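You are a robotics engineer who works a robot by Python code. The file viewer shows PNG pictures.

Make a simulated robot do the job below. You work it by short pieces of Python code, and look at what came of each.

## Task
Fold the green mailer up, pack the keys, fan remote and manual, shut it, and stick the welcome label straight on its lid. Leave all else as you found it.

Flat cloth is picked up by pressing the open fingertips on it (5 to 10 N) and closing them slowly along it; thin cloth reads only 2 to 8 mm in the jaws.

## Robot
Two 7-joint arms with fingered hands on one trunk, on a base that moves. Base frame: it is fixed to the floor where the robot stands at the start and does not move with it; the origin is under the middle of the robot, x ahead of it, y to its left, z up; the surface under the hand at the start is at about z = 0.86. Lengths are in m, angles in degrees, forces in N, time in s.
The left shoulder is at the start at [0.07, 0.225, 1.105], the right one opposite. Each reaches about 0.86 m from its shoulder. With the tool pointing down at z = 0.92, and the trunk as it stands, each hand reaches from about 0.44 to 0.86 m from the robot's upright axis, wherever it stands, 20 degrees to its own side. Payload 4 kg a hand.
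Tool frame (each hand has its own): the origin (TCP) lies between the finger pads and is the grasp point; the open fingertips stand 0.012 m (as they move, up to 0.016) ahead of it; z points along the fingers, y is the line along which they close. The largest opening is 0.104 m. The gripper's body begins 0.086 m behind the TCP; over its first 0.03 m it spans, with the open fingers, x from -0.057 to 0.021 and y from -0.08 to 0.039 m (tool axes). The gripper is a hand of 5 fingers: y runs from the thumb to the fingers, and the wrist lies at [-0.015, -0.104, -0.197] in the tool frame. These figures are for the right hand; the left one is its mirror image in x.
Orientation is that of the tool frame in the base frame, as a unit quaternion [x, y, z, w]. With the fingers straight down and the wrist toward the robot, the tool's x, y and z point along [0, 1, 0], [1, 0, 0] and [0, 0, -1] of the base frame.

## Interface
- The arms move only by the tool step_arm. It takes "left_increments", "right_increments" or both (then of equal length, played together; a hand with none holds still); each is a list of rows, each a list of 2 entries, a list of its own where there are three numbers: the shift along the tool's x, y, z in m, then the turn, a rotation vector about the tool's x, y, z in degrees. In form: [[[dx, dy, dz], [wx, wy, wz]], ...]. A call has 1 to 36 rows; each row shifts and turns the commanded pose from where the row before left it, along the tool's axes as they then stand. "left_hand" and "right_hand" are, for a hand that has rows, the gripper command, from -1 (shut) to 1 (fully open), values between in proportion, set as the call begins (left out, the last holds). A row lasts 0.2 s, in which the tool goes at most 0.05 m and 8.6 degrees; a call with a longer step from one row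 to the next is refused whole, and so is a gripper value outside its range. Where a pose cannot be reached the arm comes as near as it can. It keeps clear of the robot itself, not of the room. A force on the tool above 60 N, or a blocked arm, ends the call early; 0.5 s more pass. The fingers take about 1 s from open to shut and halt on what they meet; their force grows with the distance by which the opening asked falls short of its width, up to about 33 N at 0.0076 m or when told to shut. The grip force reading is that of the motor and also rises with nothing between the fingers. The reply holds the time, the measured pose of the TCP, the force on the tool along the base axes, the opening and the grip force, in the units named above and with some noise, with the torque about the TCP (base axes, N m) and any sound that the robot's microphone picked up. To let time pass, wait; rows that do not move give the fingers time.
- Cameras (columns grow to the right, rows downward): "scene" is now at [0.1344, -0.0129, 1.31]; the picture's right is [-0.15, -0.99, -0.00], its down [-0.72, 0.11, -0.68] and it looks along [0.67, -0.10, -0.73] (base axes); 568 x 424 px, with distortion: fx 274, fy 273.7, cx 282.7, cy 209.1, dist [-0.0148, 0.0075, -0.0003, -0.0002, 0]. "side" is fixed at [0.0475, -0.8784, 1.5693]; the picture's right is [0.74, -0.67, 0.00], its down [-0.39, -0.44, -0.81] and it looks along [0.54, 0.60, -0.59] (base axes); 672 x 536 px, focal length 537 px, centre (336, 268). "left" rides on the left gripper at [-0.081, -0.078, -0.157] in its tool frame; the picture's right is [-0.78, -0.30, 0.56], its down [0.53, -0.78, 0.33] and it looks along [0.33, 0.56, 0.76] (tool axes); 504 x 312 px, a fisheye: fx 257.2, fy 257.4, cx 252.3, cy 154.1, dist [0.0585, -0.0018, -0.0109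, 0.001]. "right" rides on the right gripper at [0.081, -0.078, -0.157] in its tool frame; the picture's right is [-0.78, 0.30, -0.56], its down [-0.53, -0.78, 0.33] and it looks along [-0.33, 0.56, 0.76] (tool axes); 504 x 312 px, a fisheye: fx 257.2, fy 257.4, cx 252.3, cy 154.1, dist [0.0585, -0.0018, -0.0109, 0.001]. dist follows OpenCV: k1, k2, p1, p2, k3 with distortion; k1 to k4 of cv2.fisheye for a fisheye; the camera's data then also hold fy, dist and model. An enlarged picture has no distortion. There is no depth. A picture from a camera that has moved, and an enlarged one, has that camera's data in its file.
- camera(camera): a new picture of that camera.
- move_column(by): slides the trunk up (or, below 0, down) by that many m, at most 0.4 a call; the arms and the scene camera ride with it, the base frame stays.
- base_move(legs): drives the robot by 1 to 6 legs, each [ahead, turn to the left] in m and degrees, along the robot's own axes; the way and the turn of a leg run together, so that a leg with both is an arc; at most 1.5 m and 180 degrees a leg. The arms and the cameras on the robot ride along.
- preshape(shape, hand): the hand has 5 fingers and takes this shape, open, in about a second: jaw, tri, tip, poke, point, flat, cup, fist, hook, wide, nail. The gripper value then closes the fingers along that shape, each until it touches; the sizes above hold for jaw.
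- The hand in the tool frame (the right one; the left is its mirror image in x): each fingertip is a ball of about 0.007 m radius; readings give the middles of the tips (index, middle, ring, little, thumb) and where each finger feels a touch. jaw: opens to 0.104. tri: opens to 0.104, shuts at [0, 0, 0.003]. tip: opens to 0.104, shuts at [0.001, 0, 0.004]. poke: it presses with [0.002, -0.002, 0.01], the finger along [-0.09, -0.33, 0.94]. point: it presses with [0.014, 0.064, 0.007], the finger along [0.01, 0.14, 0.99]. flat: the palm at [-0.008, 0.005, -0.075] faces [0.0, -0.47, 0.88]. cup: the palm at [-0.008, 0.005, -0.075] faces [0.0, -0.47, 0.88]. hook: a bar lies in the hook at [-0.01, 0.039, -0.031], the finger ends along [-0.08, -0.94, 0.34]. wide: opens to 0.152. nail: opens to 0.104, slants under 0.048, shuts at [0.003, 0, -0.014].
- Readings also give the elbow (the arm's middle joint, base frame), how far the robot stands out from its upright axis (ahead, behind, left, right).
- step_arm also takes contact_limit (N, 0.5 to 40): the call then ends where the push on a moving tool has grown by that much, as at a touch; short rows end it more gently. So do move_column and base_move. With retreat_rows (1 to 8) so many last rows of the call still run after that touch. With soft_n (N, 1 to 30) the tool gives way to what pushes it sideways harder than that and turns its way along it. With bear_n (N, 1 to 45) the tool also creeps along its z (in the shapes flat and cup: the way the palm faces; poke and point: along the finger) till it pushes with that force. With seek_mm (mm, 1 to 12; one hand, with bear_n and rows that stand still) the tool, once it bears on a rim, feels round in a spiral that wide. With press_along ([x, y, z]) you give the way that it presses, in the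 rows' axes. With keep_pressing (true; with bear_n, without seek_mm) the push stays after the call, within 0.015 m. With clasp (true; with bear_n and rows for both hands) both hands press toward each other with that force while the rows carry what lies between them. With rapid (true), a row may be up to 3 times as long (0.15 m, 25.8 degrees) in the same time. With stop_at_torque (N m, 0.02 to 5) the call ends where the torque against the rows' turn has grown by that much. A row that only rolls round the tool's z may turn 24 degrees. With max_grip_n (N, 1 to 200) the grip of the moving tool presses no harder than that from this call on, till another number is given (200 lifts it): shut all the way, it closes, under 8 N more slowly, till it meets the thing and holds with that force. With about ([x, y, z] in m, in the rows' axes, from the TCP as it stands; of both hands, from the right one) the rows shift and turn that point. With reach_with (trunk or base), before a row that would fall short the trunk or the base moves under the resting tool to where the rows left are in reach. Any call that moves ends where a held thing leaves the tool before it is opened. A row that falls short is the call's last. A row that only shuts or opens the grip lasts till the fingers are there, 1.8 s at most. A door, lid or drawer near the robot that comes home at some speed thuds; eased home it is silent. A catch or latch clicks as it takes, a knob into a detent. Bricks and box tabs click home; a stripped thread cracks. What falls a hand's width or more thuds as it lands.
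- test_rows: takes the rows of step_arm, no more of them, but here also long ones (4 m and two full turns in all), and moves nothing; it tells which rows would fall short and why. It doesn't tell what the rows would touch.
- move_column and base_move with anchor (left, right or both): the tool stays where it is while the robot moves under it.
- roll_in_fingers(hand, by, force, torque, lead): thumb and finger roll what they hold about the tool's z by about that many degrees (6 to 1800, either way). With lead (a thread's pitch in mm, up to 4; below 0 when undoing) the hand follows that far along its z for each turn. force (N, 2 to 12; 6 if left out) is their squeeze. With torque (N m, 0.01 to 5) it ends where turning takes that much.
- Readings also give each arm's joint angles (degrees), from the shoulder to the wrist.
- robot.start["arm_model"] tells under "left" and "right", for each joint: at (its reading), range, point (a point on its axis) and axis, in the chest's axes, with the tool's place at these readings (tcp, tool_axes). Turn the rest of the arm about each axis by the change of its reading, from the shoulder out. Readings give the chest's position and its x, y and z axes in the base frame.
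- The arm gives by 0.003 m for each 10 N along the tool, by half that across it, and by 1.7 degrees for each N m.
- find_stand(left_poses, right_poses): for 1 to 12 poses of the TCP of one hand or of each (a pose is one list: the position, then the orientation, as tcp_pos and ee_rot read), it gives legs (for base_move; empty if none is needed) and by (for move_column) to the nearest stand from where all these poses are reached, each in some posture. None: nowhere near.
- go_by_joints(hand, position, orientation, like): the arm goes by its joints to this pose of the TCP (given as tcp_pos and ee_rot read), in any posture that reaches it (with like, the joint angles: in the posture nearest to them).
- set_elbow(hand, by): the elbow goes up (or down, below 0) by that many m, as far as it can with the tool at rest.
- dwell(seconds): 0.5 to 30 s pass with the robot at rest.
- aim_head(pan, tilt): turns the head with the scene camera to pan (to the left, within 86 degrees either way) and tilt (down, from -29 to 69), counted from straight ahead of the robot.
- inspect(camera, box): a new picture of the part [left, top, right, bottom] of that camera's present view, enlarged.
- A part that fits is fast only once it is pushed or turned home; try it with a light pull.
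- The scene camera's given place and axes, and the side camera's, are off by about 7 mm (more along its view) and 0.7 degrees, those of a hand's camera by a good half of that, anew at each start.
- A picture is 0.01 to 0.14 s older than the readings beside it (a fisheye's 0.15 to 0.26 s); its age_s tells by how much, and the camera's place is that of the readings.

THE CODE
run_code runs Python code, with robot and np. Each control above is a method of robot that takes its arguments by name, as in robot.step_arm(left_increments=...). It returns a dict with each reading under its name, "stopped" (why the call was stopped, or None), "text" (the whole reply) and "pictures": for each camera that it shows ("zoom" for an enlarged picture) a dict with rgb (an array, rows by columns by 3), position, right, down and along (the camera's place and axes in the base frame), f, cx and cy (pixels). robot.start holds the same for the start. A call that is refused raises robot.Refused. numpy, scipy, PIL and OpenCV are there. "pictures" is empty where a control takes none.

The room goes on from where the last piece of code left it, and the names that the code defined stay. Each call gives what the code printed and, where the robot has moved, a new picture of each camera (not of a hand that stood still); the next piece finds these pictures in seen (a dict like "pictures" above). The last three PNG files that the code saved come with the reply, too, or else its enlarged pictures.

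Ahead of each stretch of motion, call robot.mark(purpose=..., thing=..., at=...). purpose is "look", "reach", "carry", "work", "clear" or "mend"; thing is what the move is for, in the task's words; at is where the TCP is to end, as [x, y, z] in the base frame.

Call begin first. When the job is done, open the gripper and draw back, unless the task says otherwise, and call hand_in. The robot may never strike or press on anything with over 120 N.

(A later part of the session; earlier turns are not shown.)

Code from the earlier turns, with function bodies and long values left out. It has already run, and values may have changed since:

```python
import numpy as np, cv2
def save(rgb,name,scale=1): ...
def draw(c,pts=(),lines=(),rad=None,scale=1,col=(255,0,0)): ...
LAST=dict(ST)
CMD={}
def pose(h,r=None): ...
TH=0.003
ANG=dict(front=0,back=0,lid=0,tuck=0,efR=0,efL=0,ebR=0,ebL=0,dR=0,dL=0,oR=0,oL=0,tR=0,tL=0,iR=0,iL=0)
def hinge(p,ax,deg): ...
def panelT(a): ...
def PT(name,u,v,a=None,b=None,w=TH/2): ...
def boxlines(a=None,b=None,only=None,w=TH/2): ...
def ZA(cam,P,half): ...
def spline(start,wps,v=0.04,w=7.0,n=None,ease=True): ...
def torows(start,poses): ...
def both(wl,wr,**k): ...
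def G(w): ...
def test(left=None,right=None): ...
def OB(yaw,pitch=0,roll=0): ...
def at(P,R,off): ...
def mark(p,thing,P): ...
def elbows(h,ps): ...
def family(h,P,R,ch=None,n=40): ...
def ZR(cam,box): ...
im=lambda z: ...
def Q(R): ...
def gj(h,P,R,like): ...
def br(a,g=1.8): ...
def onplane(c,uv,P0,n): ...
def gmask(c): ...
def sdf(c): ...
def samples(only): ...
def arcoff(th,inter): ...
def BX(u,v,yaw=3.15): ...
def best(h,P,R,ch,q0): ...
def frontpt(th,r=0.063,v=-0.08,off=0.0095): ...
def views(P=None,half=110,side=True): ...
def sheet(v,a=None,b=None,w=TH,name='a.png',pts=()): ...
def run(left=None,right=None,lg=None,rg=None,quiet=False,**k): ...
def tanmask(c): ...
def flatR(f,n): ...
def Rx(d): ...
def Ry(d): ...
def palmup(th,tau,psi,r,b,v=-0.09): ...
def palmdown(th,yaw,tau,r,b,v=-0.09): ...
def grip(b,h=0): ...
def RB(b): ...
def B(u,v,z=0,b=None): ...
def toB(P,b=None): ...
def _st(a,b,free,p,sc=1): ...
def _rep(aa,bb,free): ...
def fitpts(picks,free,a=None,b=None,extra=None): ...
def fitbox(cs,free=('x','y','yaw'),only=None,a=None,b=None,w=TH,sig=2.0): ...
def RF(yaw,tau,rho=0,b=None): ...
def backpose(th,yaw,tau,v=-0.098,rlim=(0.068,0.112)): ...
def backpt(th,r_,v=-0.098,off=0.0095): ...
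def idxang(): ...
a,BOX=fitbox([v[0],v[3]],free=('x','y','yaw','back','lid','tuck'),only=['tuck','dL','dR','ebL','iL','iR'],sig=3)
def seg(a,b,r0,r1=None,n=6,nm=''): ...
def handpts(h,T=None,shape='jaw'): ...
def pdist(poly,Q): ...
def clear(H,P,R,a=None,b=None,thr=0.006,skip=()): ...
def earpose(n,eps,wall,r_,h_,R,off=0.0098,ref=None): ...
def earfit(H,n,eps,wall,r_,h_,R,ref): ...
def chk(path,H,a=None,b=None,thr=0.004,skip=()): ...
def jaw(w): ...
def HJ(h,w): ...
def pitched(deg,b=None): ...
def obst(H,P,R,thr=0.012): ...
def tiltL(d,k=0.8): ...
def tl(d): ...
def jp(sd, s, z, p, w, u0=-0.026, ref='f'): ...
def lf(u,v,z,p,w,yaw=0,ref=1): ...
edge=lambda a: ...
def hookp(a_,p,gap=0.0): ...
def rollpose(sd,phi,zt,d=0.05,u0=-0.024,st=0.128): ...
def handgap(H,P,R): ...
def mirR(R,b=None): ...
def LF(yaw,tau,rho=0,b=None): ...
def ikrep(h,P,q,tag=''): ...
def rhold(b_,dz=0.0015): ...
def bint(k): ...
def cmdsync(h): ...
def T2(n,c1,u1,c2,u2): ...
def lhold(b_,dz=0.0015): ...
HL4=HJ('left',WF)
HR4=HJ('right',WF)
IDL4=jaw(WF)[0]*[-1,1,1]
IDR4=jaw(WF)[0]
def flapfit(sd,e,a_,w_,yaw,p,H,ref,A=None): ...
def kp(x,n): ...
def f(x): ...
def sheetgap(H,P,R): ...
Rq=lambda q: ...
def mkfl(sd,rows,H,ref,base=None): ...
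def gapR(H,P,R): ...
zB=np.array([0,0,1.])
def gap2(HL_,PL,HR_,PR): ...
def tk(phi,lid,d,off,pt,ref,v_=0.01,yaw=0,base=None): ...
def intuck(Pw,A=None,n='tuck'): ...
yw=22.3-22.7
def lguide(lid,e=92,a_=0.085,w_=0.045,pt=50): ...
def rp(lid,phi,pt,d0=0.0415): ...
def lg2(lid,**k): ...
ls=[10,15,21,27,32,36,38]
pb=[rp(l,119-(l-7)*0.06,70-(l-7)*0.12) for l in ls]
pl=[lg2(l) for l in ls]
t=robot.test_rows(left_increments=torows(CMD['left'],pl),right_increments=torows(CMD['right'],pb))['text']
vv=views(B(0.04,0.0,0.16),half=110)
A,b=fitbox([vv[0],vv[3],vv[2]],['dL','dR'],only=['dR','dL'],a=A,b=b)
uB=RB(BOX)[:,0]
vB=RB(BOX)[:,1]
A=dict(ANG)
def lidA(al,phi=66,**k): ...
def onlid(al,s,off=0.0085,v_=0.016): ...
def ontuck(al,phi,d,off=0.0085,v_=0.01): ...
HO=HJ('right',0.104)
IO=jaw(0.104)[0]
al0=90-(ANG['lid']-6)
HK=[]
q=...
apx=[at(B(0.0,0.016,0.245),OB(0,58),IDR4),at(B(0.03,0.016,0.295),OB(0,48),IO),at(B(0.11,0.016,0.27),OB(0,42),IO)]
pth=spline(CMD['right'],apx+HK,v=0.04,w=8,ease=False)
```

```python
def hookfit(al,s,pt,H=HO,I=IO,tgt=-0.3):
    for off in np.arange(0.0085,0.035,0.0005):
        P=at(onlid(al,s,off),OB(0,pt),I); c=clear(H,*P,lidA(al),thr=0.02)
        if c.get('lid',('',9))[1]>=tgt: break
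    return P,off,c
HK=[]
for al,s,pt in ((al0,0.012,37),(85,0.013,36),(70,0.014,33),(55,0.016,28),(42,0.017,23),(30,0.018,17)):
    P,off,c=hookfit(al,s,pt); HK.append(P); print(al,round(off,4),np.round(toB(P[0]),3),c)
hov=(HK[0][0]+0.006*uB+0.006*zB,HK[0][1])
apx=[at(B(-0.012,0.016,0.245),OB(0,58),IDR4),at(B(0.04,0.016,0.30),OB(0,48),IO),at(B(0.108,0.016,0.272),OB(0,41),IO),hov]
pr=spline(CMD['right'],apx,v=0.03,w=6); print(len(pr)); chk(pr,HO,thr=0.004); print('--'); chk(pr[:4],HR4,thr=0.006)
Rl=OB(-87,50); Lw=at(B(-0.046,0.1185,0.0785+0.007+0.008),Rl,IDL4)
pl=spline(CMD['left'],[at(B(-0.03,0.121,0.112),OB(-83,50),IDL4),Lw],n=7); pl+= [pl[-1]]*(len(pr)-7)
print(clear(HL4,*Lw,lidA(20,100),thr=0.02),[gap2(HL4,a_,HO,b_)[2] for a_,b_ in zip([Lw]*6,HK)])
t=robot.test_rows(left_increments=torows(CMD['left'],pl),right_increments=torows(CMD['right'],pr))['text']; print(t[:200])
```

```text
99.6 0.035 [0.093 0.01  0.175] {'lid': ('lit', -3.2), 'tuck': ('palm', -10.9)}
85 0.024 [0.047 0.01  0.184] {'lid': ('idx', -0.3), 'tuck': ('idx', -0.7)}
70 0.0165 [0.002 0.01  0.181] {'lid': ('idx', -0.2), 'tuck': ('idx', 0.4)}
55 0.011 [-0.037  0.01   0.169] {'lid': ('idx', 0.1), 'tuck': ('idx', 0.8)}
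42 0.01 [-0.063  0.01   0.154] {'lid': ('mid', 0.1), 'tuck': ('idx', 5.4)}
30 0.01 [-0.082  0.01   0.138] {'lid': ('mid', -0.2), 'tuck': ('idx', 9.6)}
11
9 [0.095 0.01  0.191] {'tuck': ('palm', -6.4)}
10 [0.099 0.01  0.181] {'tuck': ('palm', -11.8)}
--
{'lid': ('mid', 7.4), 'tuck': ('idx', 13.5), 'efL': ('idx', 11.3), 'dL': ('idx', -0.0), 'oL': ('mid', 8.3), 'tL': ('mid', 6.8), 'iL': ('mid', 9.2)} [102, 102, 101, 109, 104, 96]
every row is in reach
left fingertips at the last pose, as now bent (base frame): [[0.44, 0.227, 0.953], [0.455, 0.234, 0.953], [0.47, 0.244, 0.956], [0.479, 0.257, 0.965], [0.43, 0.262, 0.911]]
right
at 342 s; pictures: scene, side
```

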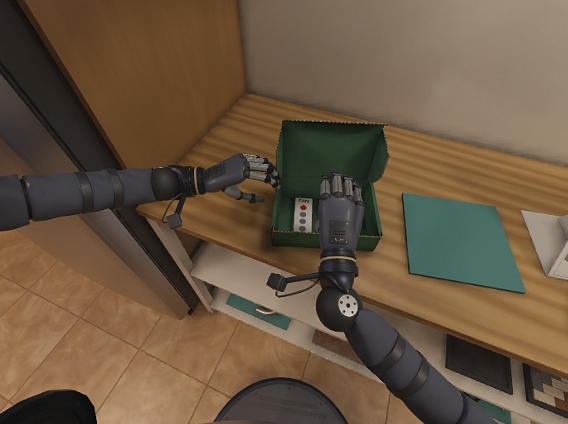

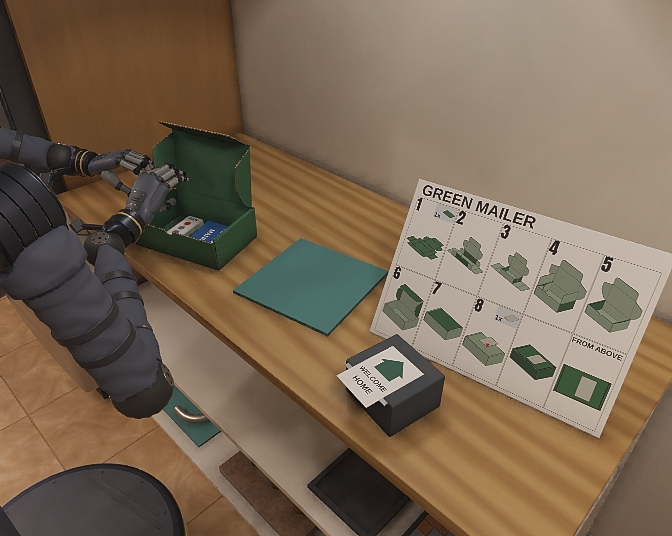

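```python
def hookfit2(al,pr_,pt,H=HO,I=IO):
    R=OB(0,pt); cn=onlid(al,0.0,0.0015)
    for off in np.arange(0.0,0.035,0.0005):
        P=at(cn+pr_*R[:,2]+off*R[:,1],R,I); c=clear(H,*P,lidA(al),thr=0.02)
        if c.get('lid',('',9))[1]>=-0.3 and c.get('tuck',('',9))[1]>=-2.0: break
    return P,off,c
for al,pr_,pt in ((al0,0.016,36),(al0,0.02,36),(92,0.018,36),(85,0.018,36),(70,0.015,33)):
    P,off,c=hookfit2(al,pr_,pt); print(al,round(off,4),np.round(toB(P[0]),3),c)
HK[0]=hookfit2(al0,0.017,36)[0]; HK[1]=hookfit2(85,0.017,36)[0]
hov=(HK[0][0]+0.005*uB+0.005*zB,HK[0][1])
apx=[at(B(-0.012,0.016,0.245),OB(0,58),IDR4),at(B(0.04,0.016,0.30),OB(0,47),IO),at(B(0.108,0.016,0.272),OB(0,39),IO),hov]
pr=spline(CMD['right'],apx,v=0.03,w=6); print(len(pr)); chk(pr,HO,thr=0.004)
pl=spline(CMD['left'],[at(B(-0.03,0.121,0.112),OB(-83,50),IDL4),Lw],n=7); pl+= [pl[-1]]*(len(pr)-7)
t=robot.test_rows(left_increments=torows(CMD['left'],pl),right_increments=torows(CMD['right'],pr))['text']; print(t[:100])
if t.startswith('every row'):
    mark('mend','green mailer lid',hov[0])
    r=run(left=pl,right=pr,rg=1.0)
    vv=views(B(0.03,0.02,0.15),half=120); sheet(vv)
    z=ZA('left',B(-0.04,0.118,0.085),45); save(draw(z,[Lw[0]+Lw[1]@IDL4-0.008*zB],lines=boxlines(ANG,BOX,w=0),rad=0.007),'b.png')
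    z=ZA('scene',B(-0.04,0.118,0.085),28); save(draw(z,[Lw[0]+Lw[1]@IDL4-0.008*zB],rad=0.007),'c.png')
```

```text
99.6 0.0265 [0.092 0.01  0.196] {'lid': ('idx', 14.8), 'tuck': ('palm', -1.9)}
99.6 0.0345 [0.101 0.01  0.197] {'tuck': ('palm', -5.8)}
92 0.017 [0.066 0.01  0.191] {'lid': ('idx', 5.3), 'tuck': ('palm', -1.9)}
85 0.0115 [0.043 0.01  0.187] {'lid': ('idx', -0.2), 'tuck': ('idx', 0.2)}
70 0.0115 [0.001 0.01  0.183] {'lid': ('idx', 0.1), 'tuck': ('idx', 0.4)}
11
10 [0.098 0.01  0.2  ] {'tuck': ('palm', -1.7)}
every row is in reach
left fingertips at the last pose, as now bent (base frame): [[0.44, 0.227, 0.9
left err mm [-0.7  1.  -0.1] deg 0.5 box [-0.0413  0.1401  0.075 ]
right err mm [-1.1  0.5 -0.9] deg 0.5 box [0.0975 0.0109 0.1992]
t 344.8 stopped: None
   left_tcp_pos: [0.4367, 0.2491, 0.934]
   left_ee_rot: [0.884, 0.204, 0.094, 0.41]
   left_wrist_force: [0.7, -0.2, 0.7]
   left_moment: [0.02, 0.02, -0.02]
   left_gripper_width: 0.0407
   left_grasp_force: 0.1
   left_fingertips: [[-0.0063, 0.027, 0.0037], [0.011, 0.0267, 0.0041], [0.0283, 0.028, 0.0007], [0.0417, 0.0302, -0.0123], [0.0001, -0.0279, 0.0033]]
   left_joint angles: [69.3, 53.5, -106.0, 88.9, 15.2, 47.8, 47.9]
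   left_elbow: [0.1082, 0.5362, 1.1514]
   right_tcp_pos: [0.6144, 0.1829, 1.0582]
   right_ee_rot: [0.53, 0.789, 0.257, 0.175]
   right_wrist_force: [-0.2, -0.7, 1.4]
   right_moment: [-0.05, -0.04, -0.04]
   right_gripper_width: 0.0965
   right_grasp_force: 0.0
   right_fingertips: [[0.0062, 0.0592, 0.0017], [-0.0106, 0.0584, 0.0035], [-0.0282, 0.0587, 0.0], [-0.0423, 0.0542, -0.0173], [0.0003, -0.0587, 0.0021]]
   right_joint angles: [36.5, 4.4, -38.7, 105.4, 163.7, 71.4, -142.2]
   right_elbow: [0.3369, -0.1413, 0.9792]
   left joints allow a turn about the tool's z of: [250.0, -50.0]
   right joints allow a turn about the tool's z of: [30.0, 0.0]
at 347 s; pictures: scene, right, left, side, a.png, b.png, c.png
```

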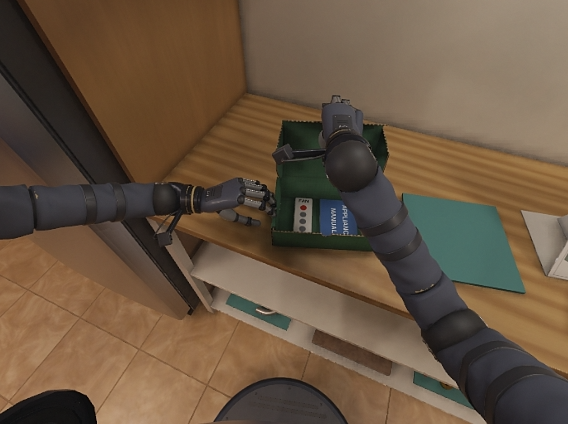

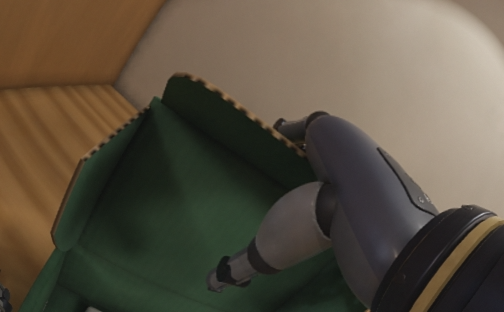

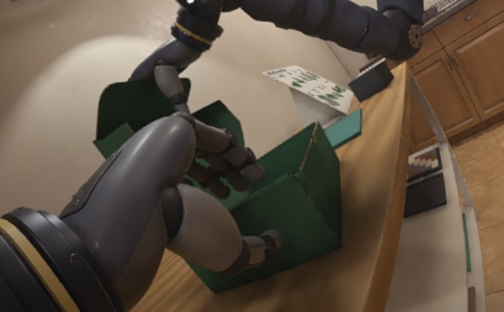

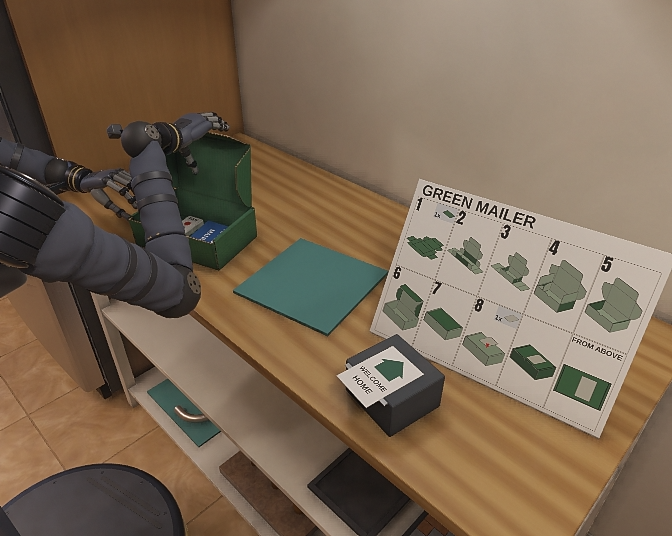

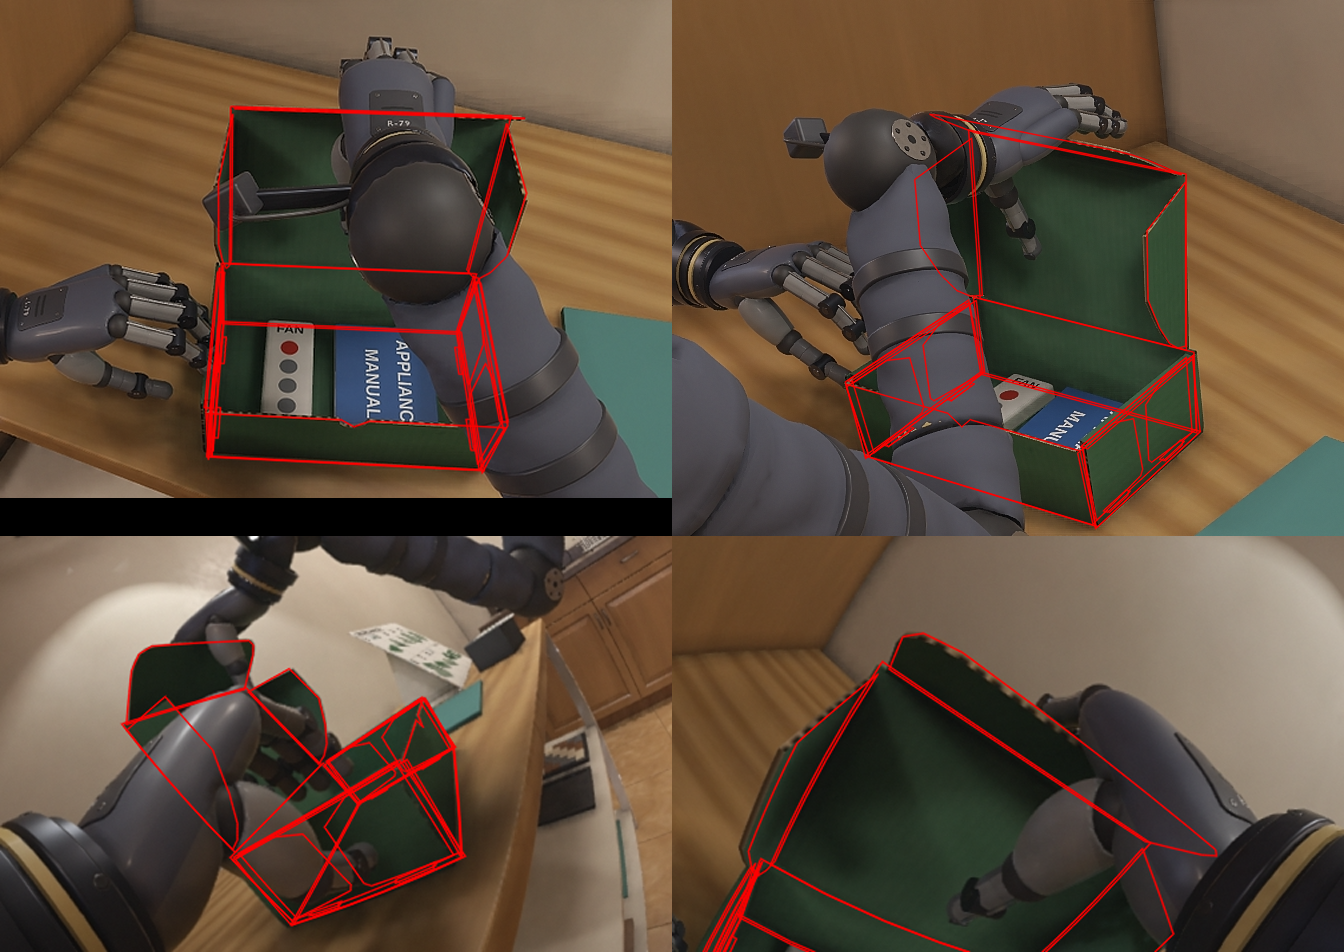

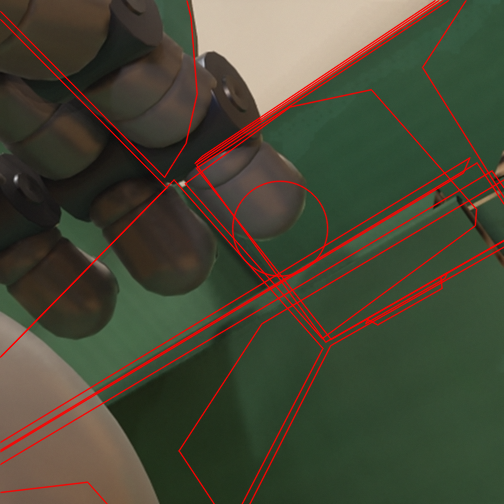

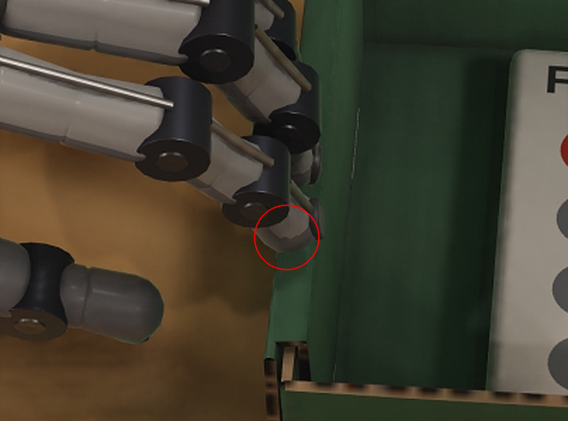

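```python
p,R=CMD['left']
mark('work','green mailer lid',HK[-1][0])
r=run(left=[(p-0.005*zB,R),(p-0.010*zB,R),(p-0.011*zB,R),(p-0.011*zB,R)],bear_n=13,keep_pressing=True,press_along=[float(x) for x in R.T@np.array([0,0,-1.])])
if LAST['left_wrist_force'][2]>8:
    H60=hookfit(60,0.015,30)[0]
    pb=spline(CMD['right'],[hookfit2(92,0.018,36)[0],HK[1],HK[2],H60],v=0.018,w=5)
    r=run(right=pb); print(LAST['left_wrist_force'])
    A=lidA(60); vv=views(B(0.02,0.0,0.13),half=110)
    A,b=fitbox([vv[0],vv[3]],['lid','tuck'],only=['tuck','dR'],a=A); sheet(vv,A,b)
    save(np.asarray(ZA('side',B(0.04,-0.11,0.09),35)['rgb']).astype(np.uint8),'b.png')
```

```text
left err mm [-2.6  2.4 -1.5] deg 1.3 box [-0.0426  0.1421  0.0626]
t 348.6 stopped: None
   left_tcp_pos: [0.4348, 0.2505, 0.9216]
   left_ee_rot: [0.879, 0.202, 0.1, 0.42]
   left_wrist_force: [-3.0, 3.4, 16.1]
   left_still pressing with: 13
   left_moment: [-0.38, -0.34, -0.01]
   left_gripper_width: 0.044
   left_grasp_force: 0.0
   left_fingertips: [[-0.0068, 0.0294, 0.004], [0.0105, 0.0311, 0.0042], [0.0283, 0.028, 0.0007], [0.0417, 0.0302, -0.0123], [0.0001, -0.0279, 0.0033]]
   left_touch: [[-0.0076, 0.0281, 0.009], [0.0101, 0.03, 0.0117], -, -, -]
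   left_joint angles: [66.6, 52.3, -104.9, 86.1, 15.9, 50.2, 45.8]
   left_elbow: [0.11, 0.5348, 1.1405]
   left joints allow a turn about the tool's z of: [250.0, -50.0]
right err mm [ 0.1 -0.2  0.5] deg 0.4 box [-0.0243  0.0097  0.1746]
t 351.5 stopped: None
   right_tcp_pos: [0.5023, 0.1352, 1.0336]
   right_ee_rot: [0.539, 0.801, 0.217, 0.145]
   right_wrist_force: [4.0, 0.9, 4.5]
   right_moment: [0.05, -0.01, -0.03]
   right_gripper_width: 0.1011
   right_grasp_force: 0.0
   right_fingertips: [[0.0062, 0.0592, 0.0017], [-0.0106, 0.0584, 0.0035], [-0.0282, 0.0587, 0.0], [-0.0436, 0.0572, -0.0188], [0.0003, -0.0587, 0.0021]]
   right_touch: [[0.0069, 0.0507, -0.0116], -, -, -, -]
   right_joint angles: [24.4, 6.6, -43.1, 126.6, 159.6, 87.0, -143.9]
   right_elbow: [0.2863, -0.17, 0.9363]
   right joints allow a turn about the tool's z of: [30.0, 0.0]
[-0.5, -0.8, 11.5]
fit {'lid': 35.2, 'tuck': 55.9} [0.5285 0.1355 0.859 ] {'yaw': 22.5} inliers 0.39
at 352 s; pictures: scene, right, left, side, a.png, b.png
```

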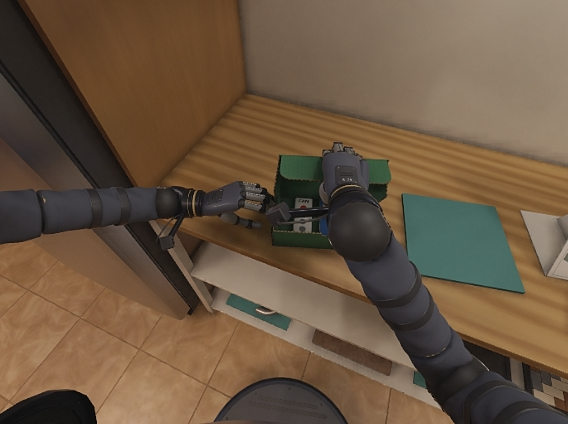

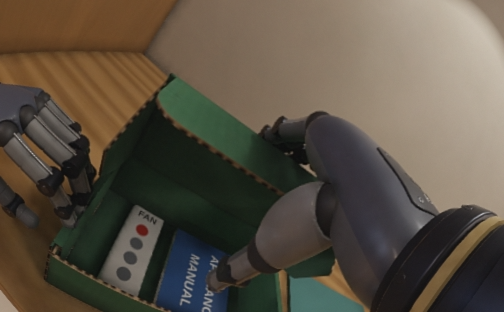

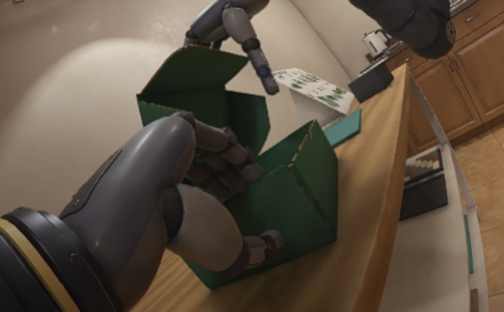

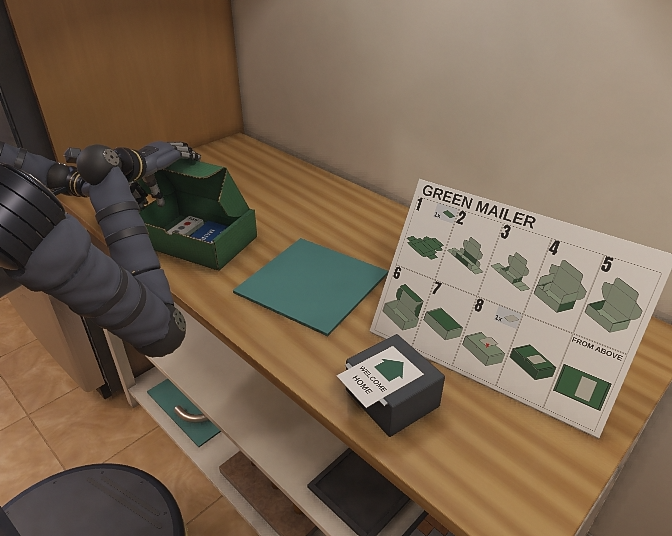

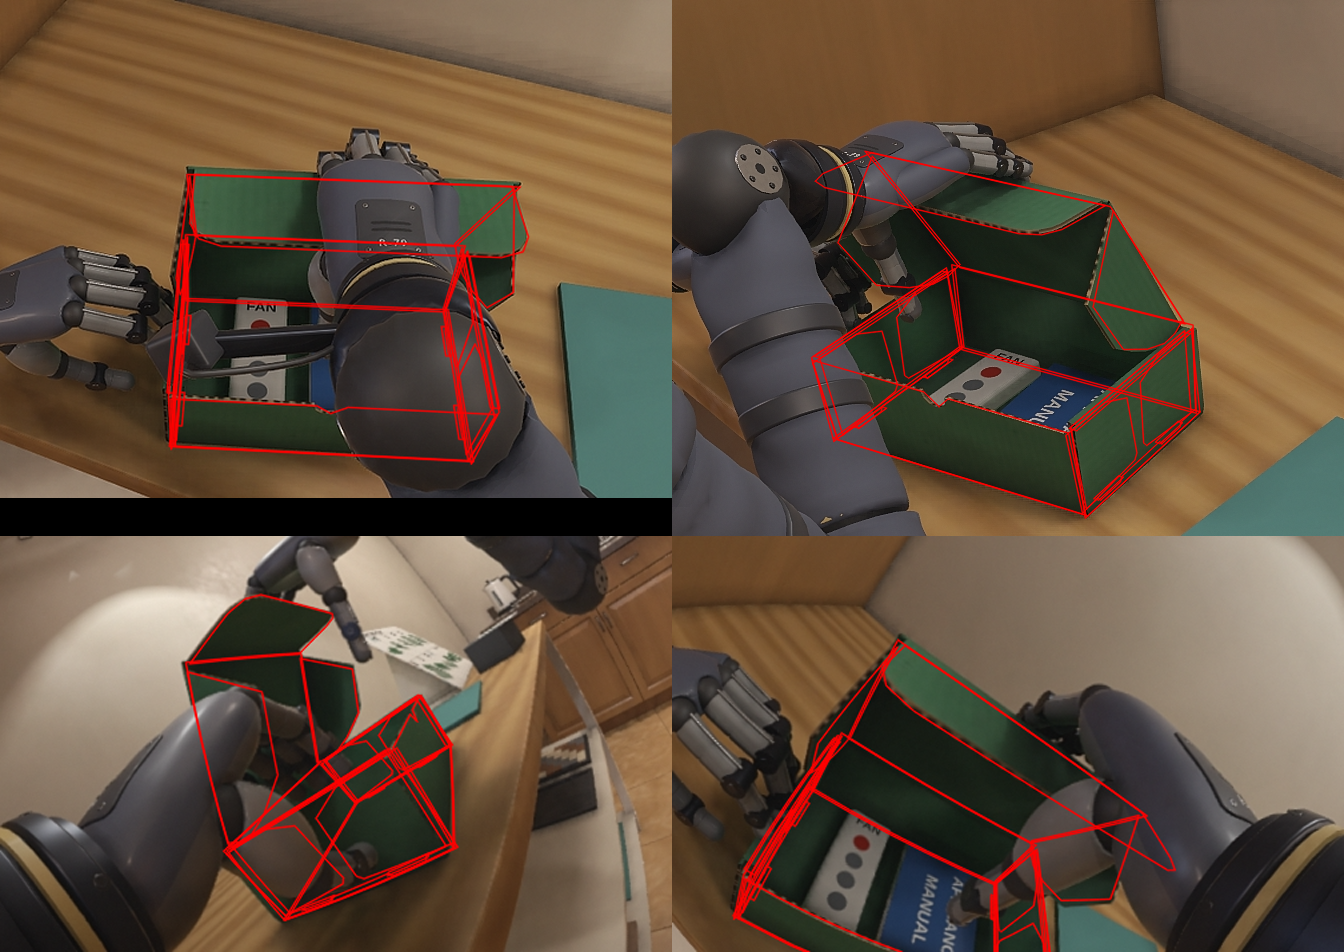

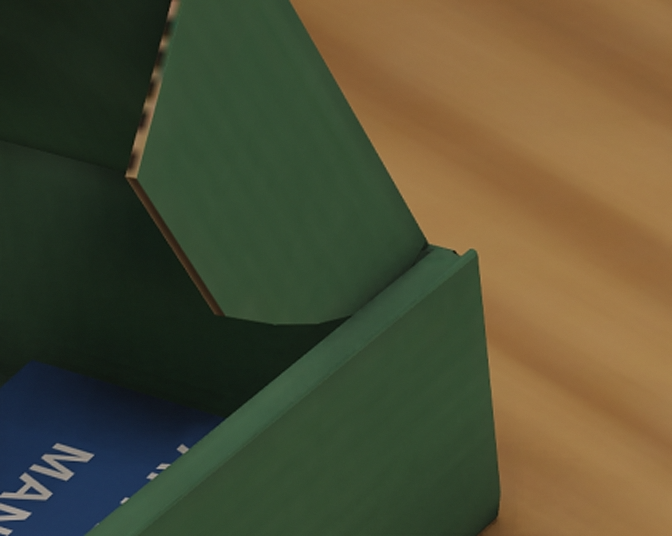

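```python
def zz(cam,P,h,s=1.5): 
    z=ZA(cam,P,h); im=np.asarray(z['rgb']).astype(np.float32); im=np.clip((im/255)**0.6*255,0,255).astype(np.uint8); return cv2.resize(im,None,fx=s,fy=s,interpolation=cv2.INTER_CUBIC)
save(zz('scene',B(0.05,0.112,0.085),26),'a.png'); save(zz('right',B(0.05,0.112,0.085),35),'b.png'); save(zz('side',B(0.05,-0.112,0.08),18),'c.png')
```

```text
at 352 s; pictures: a.png, b.png, c.png
```

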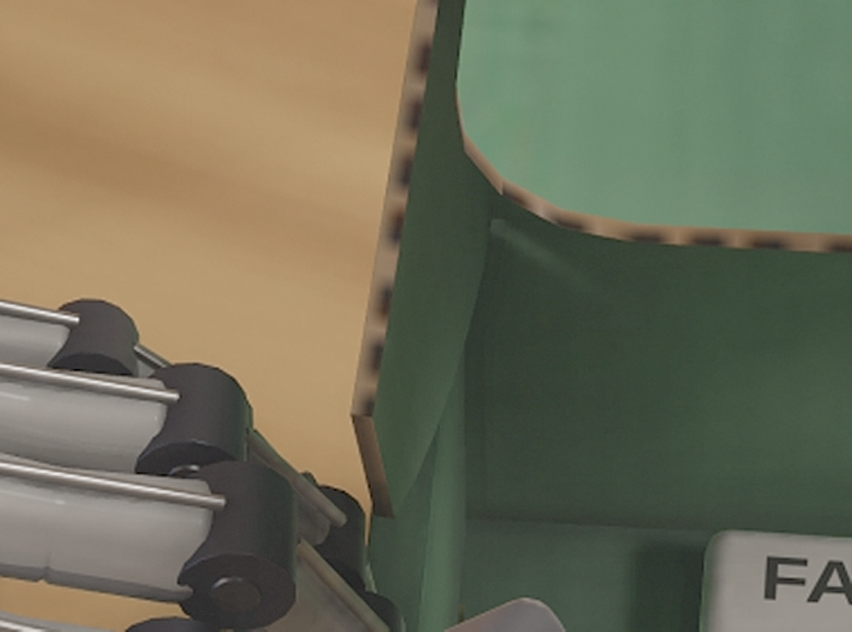

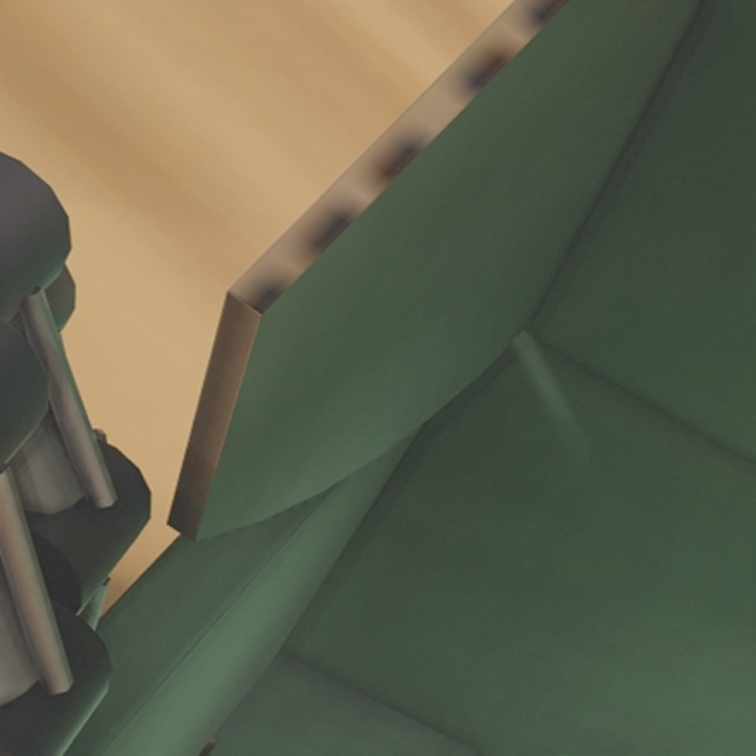

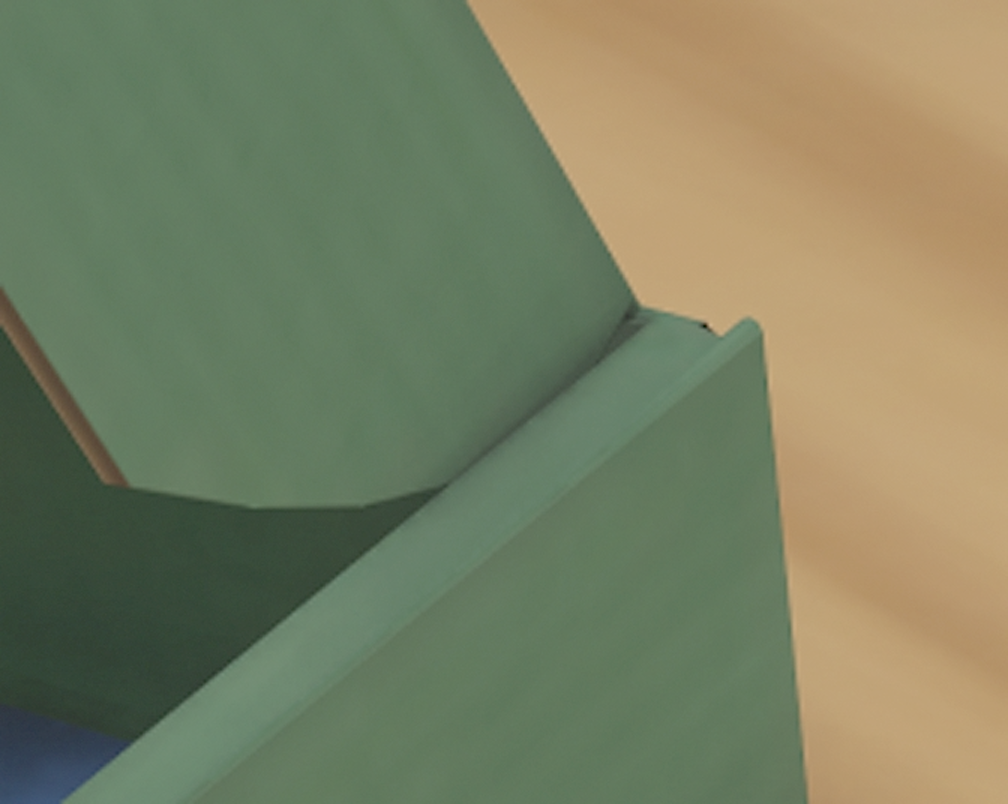

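```python
cmdsync('left'); pLm,RLm=pose('left')
def lg3(al,a_,w_,e=96,pt=50):
    P=flapfit(1,e,a_,w_,78,pt,HL4,IDL4,lidA(al))[0]; return P
g66=lg3(66,0.08,0.047); print(np.round(toB(g66[0]+g66[1]@IDL4),4))
H67=hookfit(67,0.0145,32)[0]
wl=[at(B(-0.042,0.122,0.10),OB(-86,50),IDL4),at(B(-0.015,0.133,0.122),OB(-81,50),IDL4),(g66[0]+0.014*vB,g66[1]),g66]
pl=spline(CMD['left'],wl,v=0.018,w=5); chk(pl,HL4,lidA(66)|{'dL':84},thr=0.003)
pb=spline(CMD['right'],[H67],n=3); pb+=[pb[-1]]*(len(pl)-3)
mark('mend','green mailer left dust flap',g66[0])
r=run(left=pl,right=pb)
save(zz('scene',B(0.03,0.112,0.10),34),'a.png'); save(zz('right',B(0.04,0.112,0.10),45),'b.png')
```

```text
left cmd-meas mm [-0.8  1.2 -6.5] deg [ 0.8  0.9 -0.2]
[0.0083 0.1125 0.1312]
0 [-0.041  0.14   0.065] {'efL': ('idx', 1.5), 'oL': ('mid', -1.9), 'tL': ('mid', -3.0), 'iL': ('idx', 1.0)}
6 [0.011 0.14  0.113] {'dL': ('idx', -3.0)}
7 [0.01  0.133 0.113] {'dL': ('idx', -8.0)}
left err mm [ 0.1 -1.2 -1. ] deg 0.5 box [0.0097 0.1323 0.1119]
right err mm [ 0.4 -1.1 -0.1] deg 0.1 box [-0.0059  0.0088  0.1795]
t 353.6 stopped: None
   left_tcp_pos: [0.4868, 0.2614, 0.9709]
   left_ee_rot: [0.864, 0.272, 0.128, 0.404]
   left_wrist_force: [0.4, 0.5, -0.3]
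   left_moment: [-0.03, -0.02, 0.0]
   left_gripper_width: 0.0399
   left_grasp_force: 0.1
   left_fingertips: [[-0.0067, 0.0264, 0.0038], [0.0115, 0.027, 0.0033], [0.0283, 0.028, 0.0007], [0.0417, 0.0302, -0.0123], [0.0001, -0.0279, 0.0033]]
   left_touch: [-, [0.0106, 0.0465, -0.0013], -, -, -]
   left_joint angles: [70.7, 53.5, -101.0, 89.7, 18.8, 38.9, 50.0]
   left_elbow: [0.1133, 0.5392, 1.1603]
   right_tcp_pos: [0.5197, 0.1414, 1.0385]
   right_ee_rot: [0.534, 0.8, 0.229, 0.153]
   right_wrist_force: [1.9, -0.4, 2.2]
   right_moment: [0.03, 0.02, 0.01]
   right_gripper_width: 0.1012
   right_grasp_force: 0.0
   right_fingertips: [[0.0055, 0.0501, 0.0049], [-0.0106, 0.0584, 0.0035], [-0.0282, 0.0587, 0.0], [-0.0436, 0.0572, -0.0188], [0.0003, -0.0587, 0.0021]]
   right_touch: [[0.0071, 0.0412, -0.0162], -, -, -, -]
   right_joint angles: [26.0, 6.8, -42.4, 124.1, 160.3, 83.9, -143.5]
   right_elbow: [0.2937, -0.171, 0.9413]
   left joints allow a turn about the tool's z of: [260.0, -40.0]
   right joints allow a turn about the tool's z of: [30.0, 0.0]
at 354 s; pictures: scene, right, left, side, a.png, b.png
```

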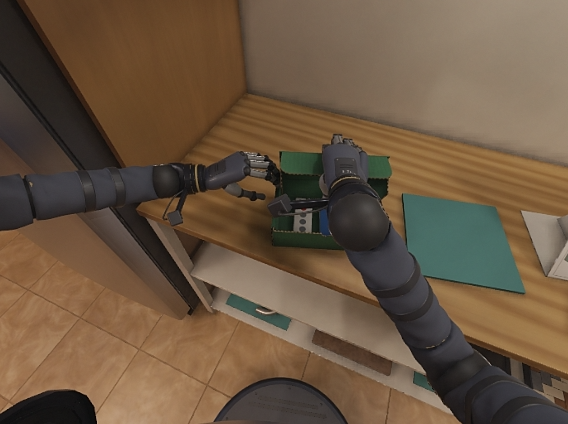

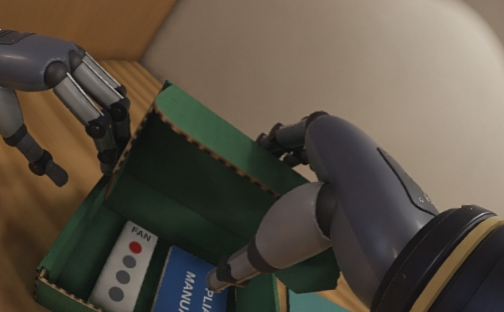

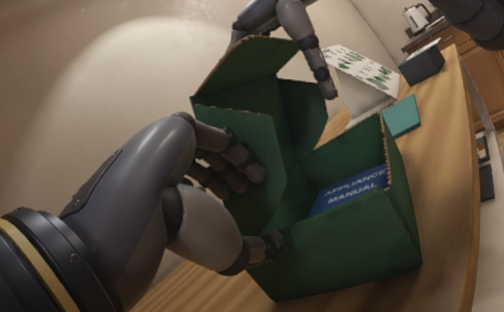

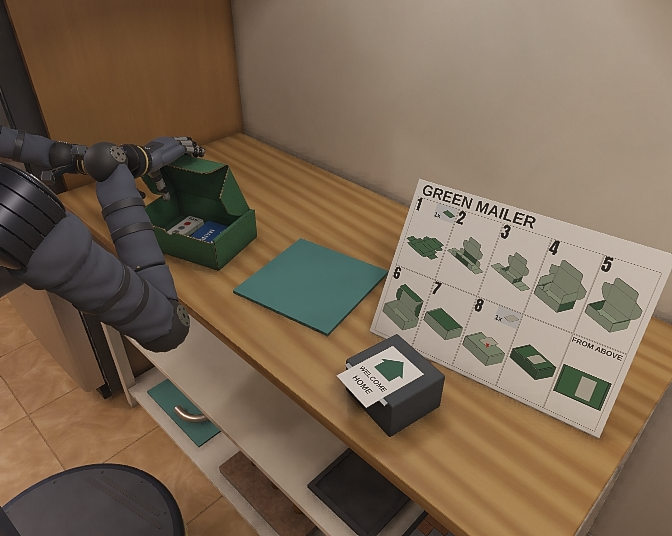

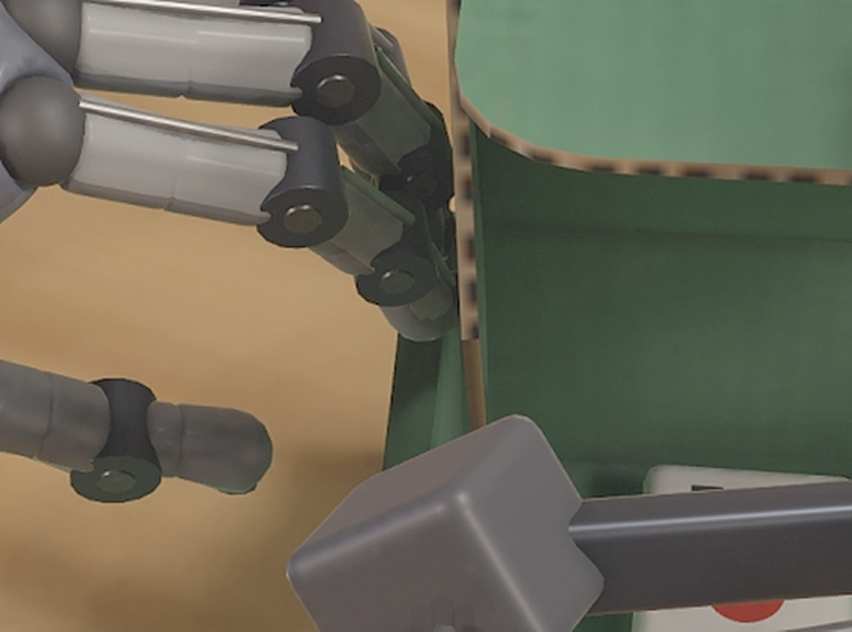

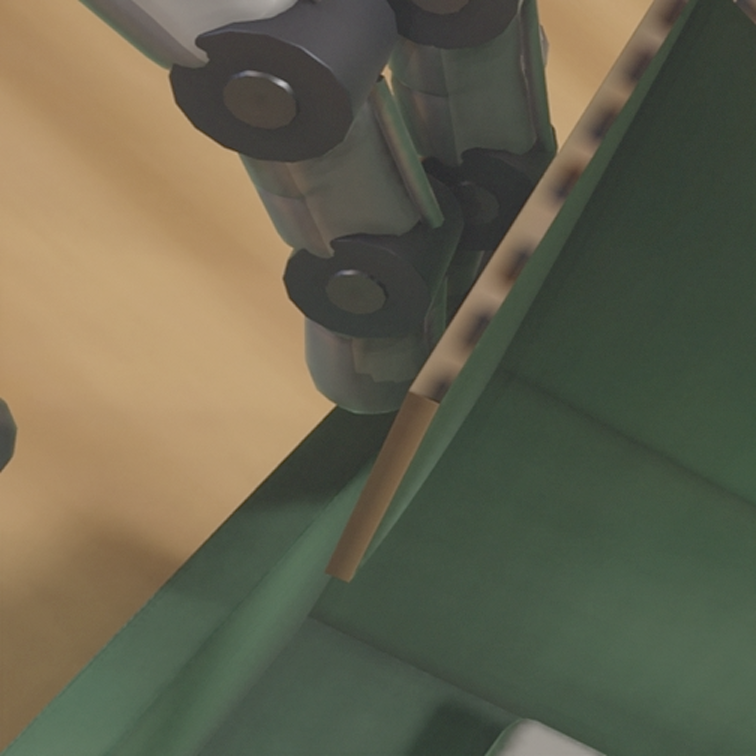

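```python
Rg=OB(-77,52)
pl=spline(CMD['left'],[at(B(0.003,0.113,0.126),Rg,IDL4),at(B(-0.004,0.1145,0.118),Rg,IDL4),at(B(-0.012,0.116,0.111),Rg,IDL4)],n=7)
pb=spline(CMD['right'],[hookfit(59,0.016,30)[0],hookfit(51,0.017,27)[0],hookfit(43,0.018,23.5)[0]],n=7)
mark('work','green mailer lid',HK[-1][0])
r=run(left=pl,right=pb)
A=lidA(43,58); vv=views(B(0.0,0.0,0.11),half=110)
A,b=fitbox([vv[0],vv[3]],['lid','tuck'],only=['tuck','dR'],a=A); sheet(vv,A,b)
save(zz('scene',B(0.02,0.112,0.09),34),'b.png'); save(zz('side',B(0.02,-0.112,0.09),35),'c.png')
```

```text
left err mm [ 0.2  0.5 -0.8] deg 0.3 box [-0.0102  0.1367  0.0911]
right err mm [ 0.8 -0.4  0.6] deg 0.3 box [-0.0599  0.0093  0.1547]
t 355.5 stopped: None
   left_tcp_pos: [0.4668, 0.2579, 0.9501]
   left_ee_rot: [0.855, 0.276, 0.135, 0.418]
   left_wrist_force: [-0.7, 0.6, -0.4]
   left_moment: [0.01, -0.02, -0.04]
   left_gripper_width: 0.0407
   left_grasp_force: 0.0
   left_fingertips: [[-0.0064, 0.0271, 0.0039], [0.0115, 0.027, 0.0033], [0.0283, 0.028, 0.0007], [0.0417, 0.0302, -0.0123], [0.0001, -0.0279, 0.0033]]
   left_joint angles: [64.3, 55.0, -98.1, 91.5, 21.3, 39.5, 43.5]
   left_elbow: [0.0957, 0.5377, 1.14]
   right_tcp_pos: [0.4696, 0.1212, 1.0137]
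   right_ee_rot: [0.544, 0.814, 0.172, 0.112]
   right_wrist_force: [0.1, 0.8, 2.1]
   right_moment: [0.0, -0.09, 0.0]
   right_gripper_width: 0.1007
   right_grasp_force: 0.0
   right_fingertips: [[0.0054, 0.0529, 0.0039], [-0.0106, 0.0584, 0.0035], [-0.0282, 0.0587, 0.0], [-0.0436, 0.0572, -0.0188], [0.0003, -0.0587, 0.0021]]
   right_touch: [[0.006, 0.0481, 0.0064], -, -, -, -]
   right_joint angles: [21.7, 6.6, -43.9, 130.6, 161.6, 93.8, -144.8]
   right_elbow: [0.2711, -0.1746, 0.9321]
   left joints allow a turn about the tool's z of: [250.0, -40.0]
   right joints allow a turn about the tool's z of: [30.0, 0.0]
fit {'lid': 54.7, 'tuck': 49.4} [0.5285 0.1355 0.859 ] {'yaw': 22.5} inliers 0.35
at 356 s; pictures: scene, right, left, side, a.png, b.png, c.png
```

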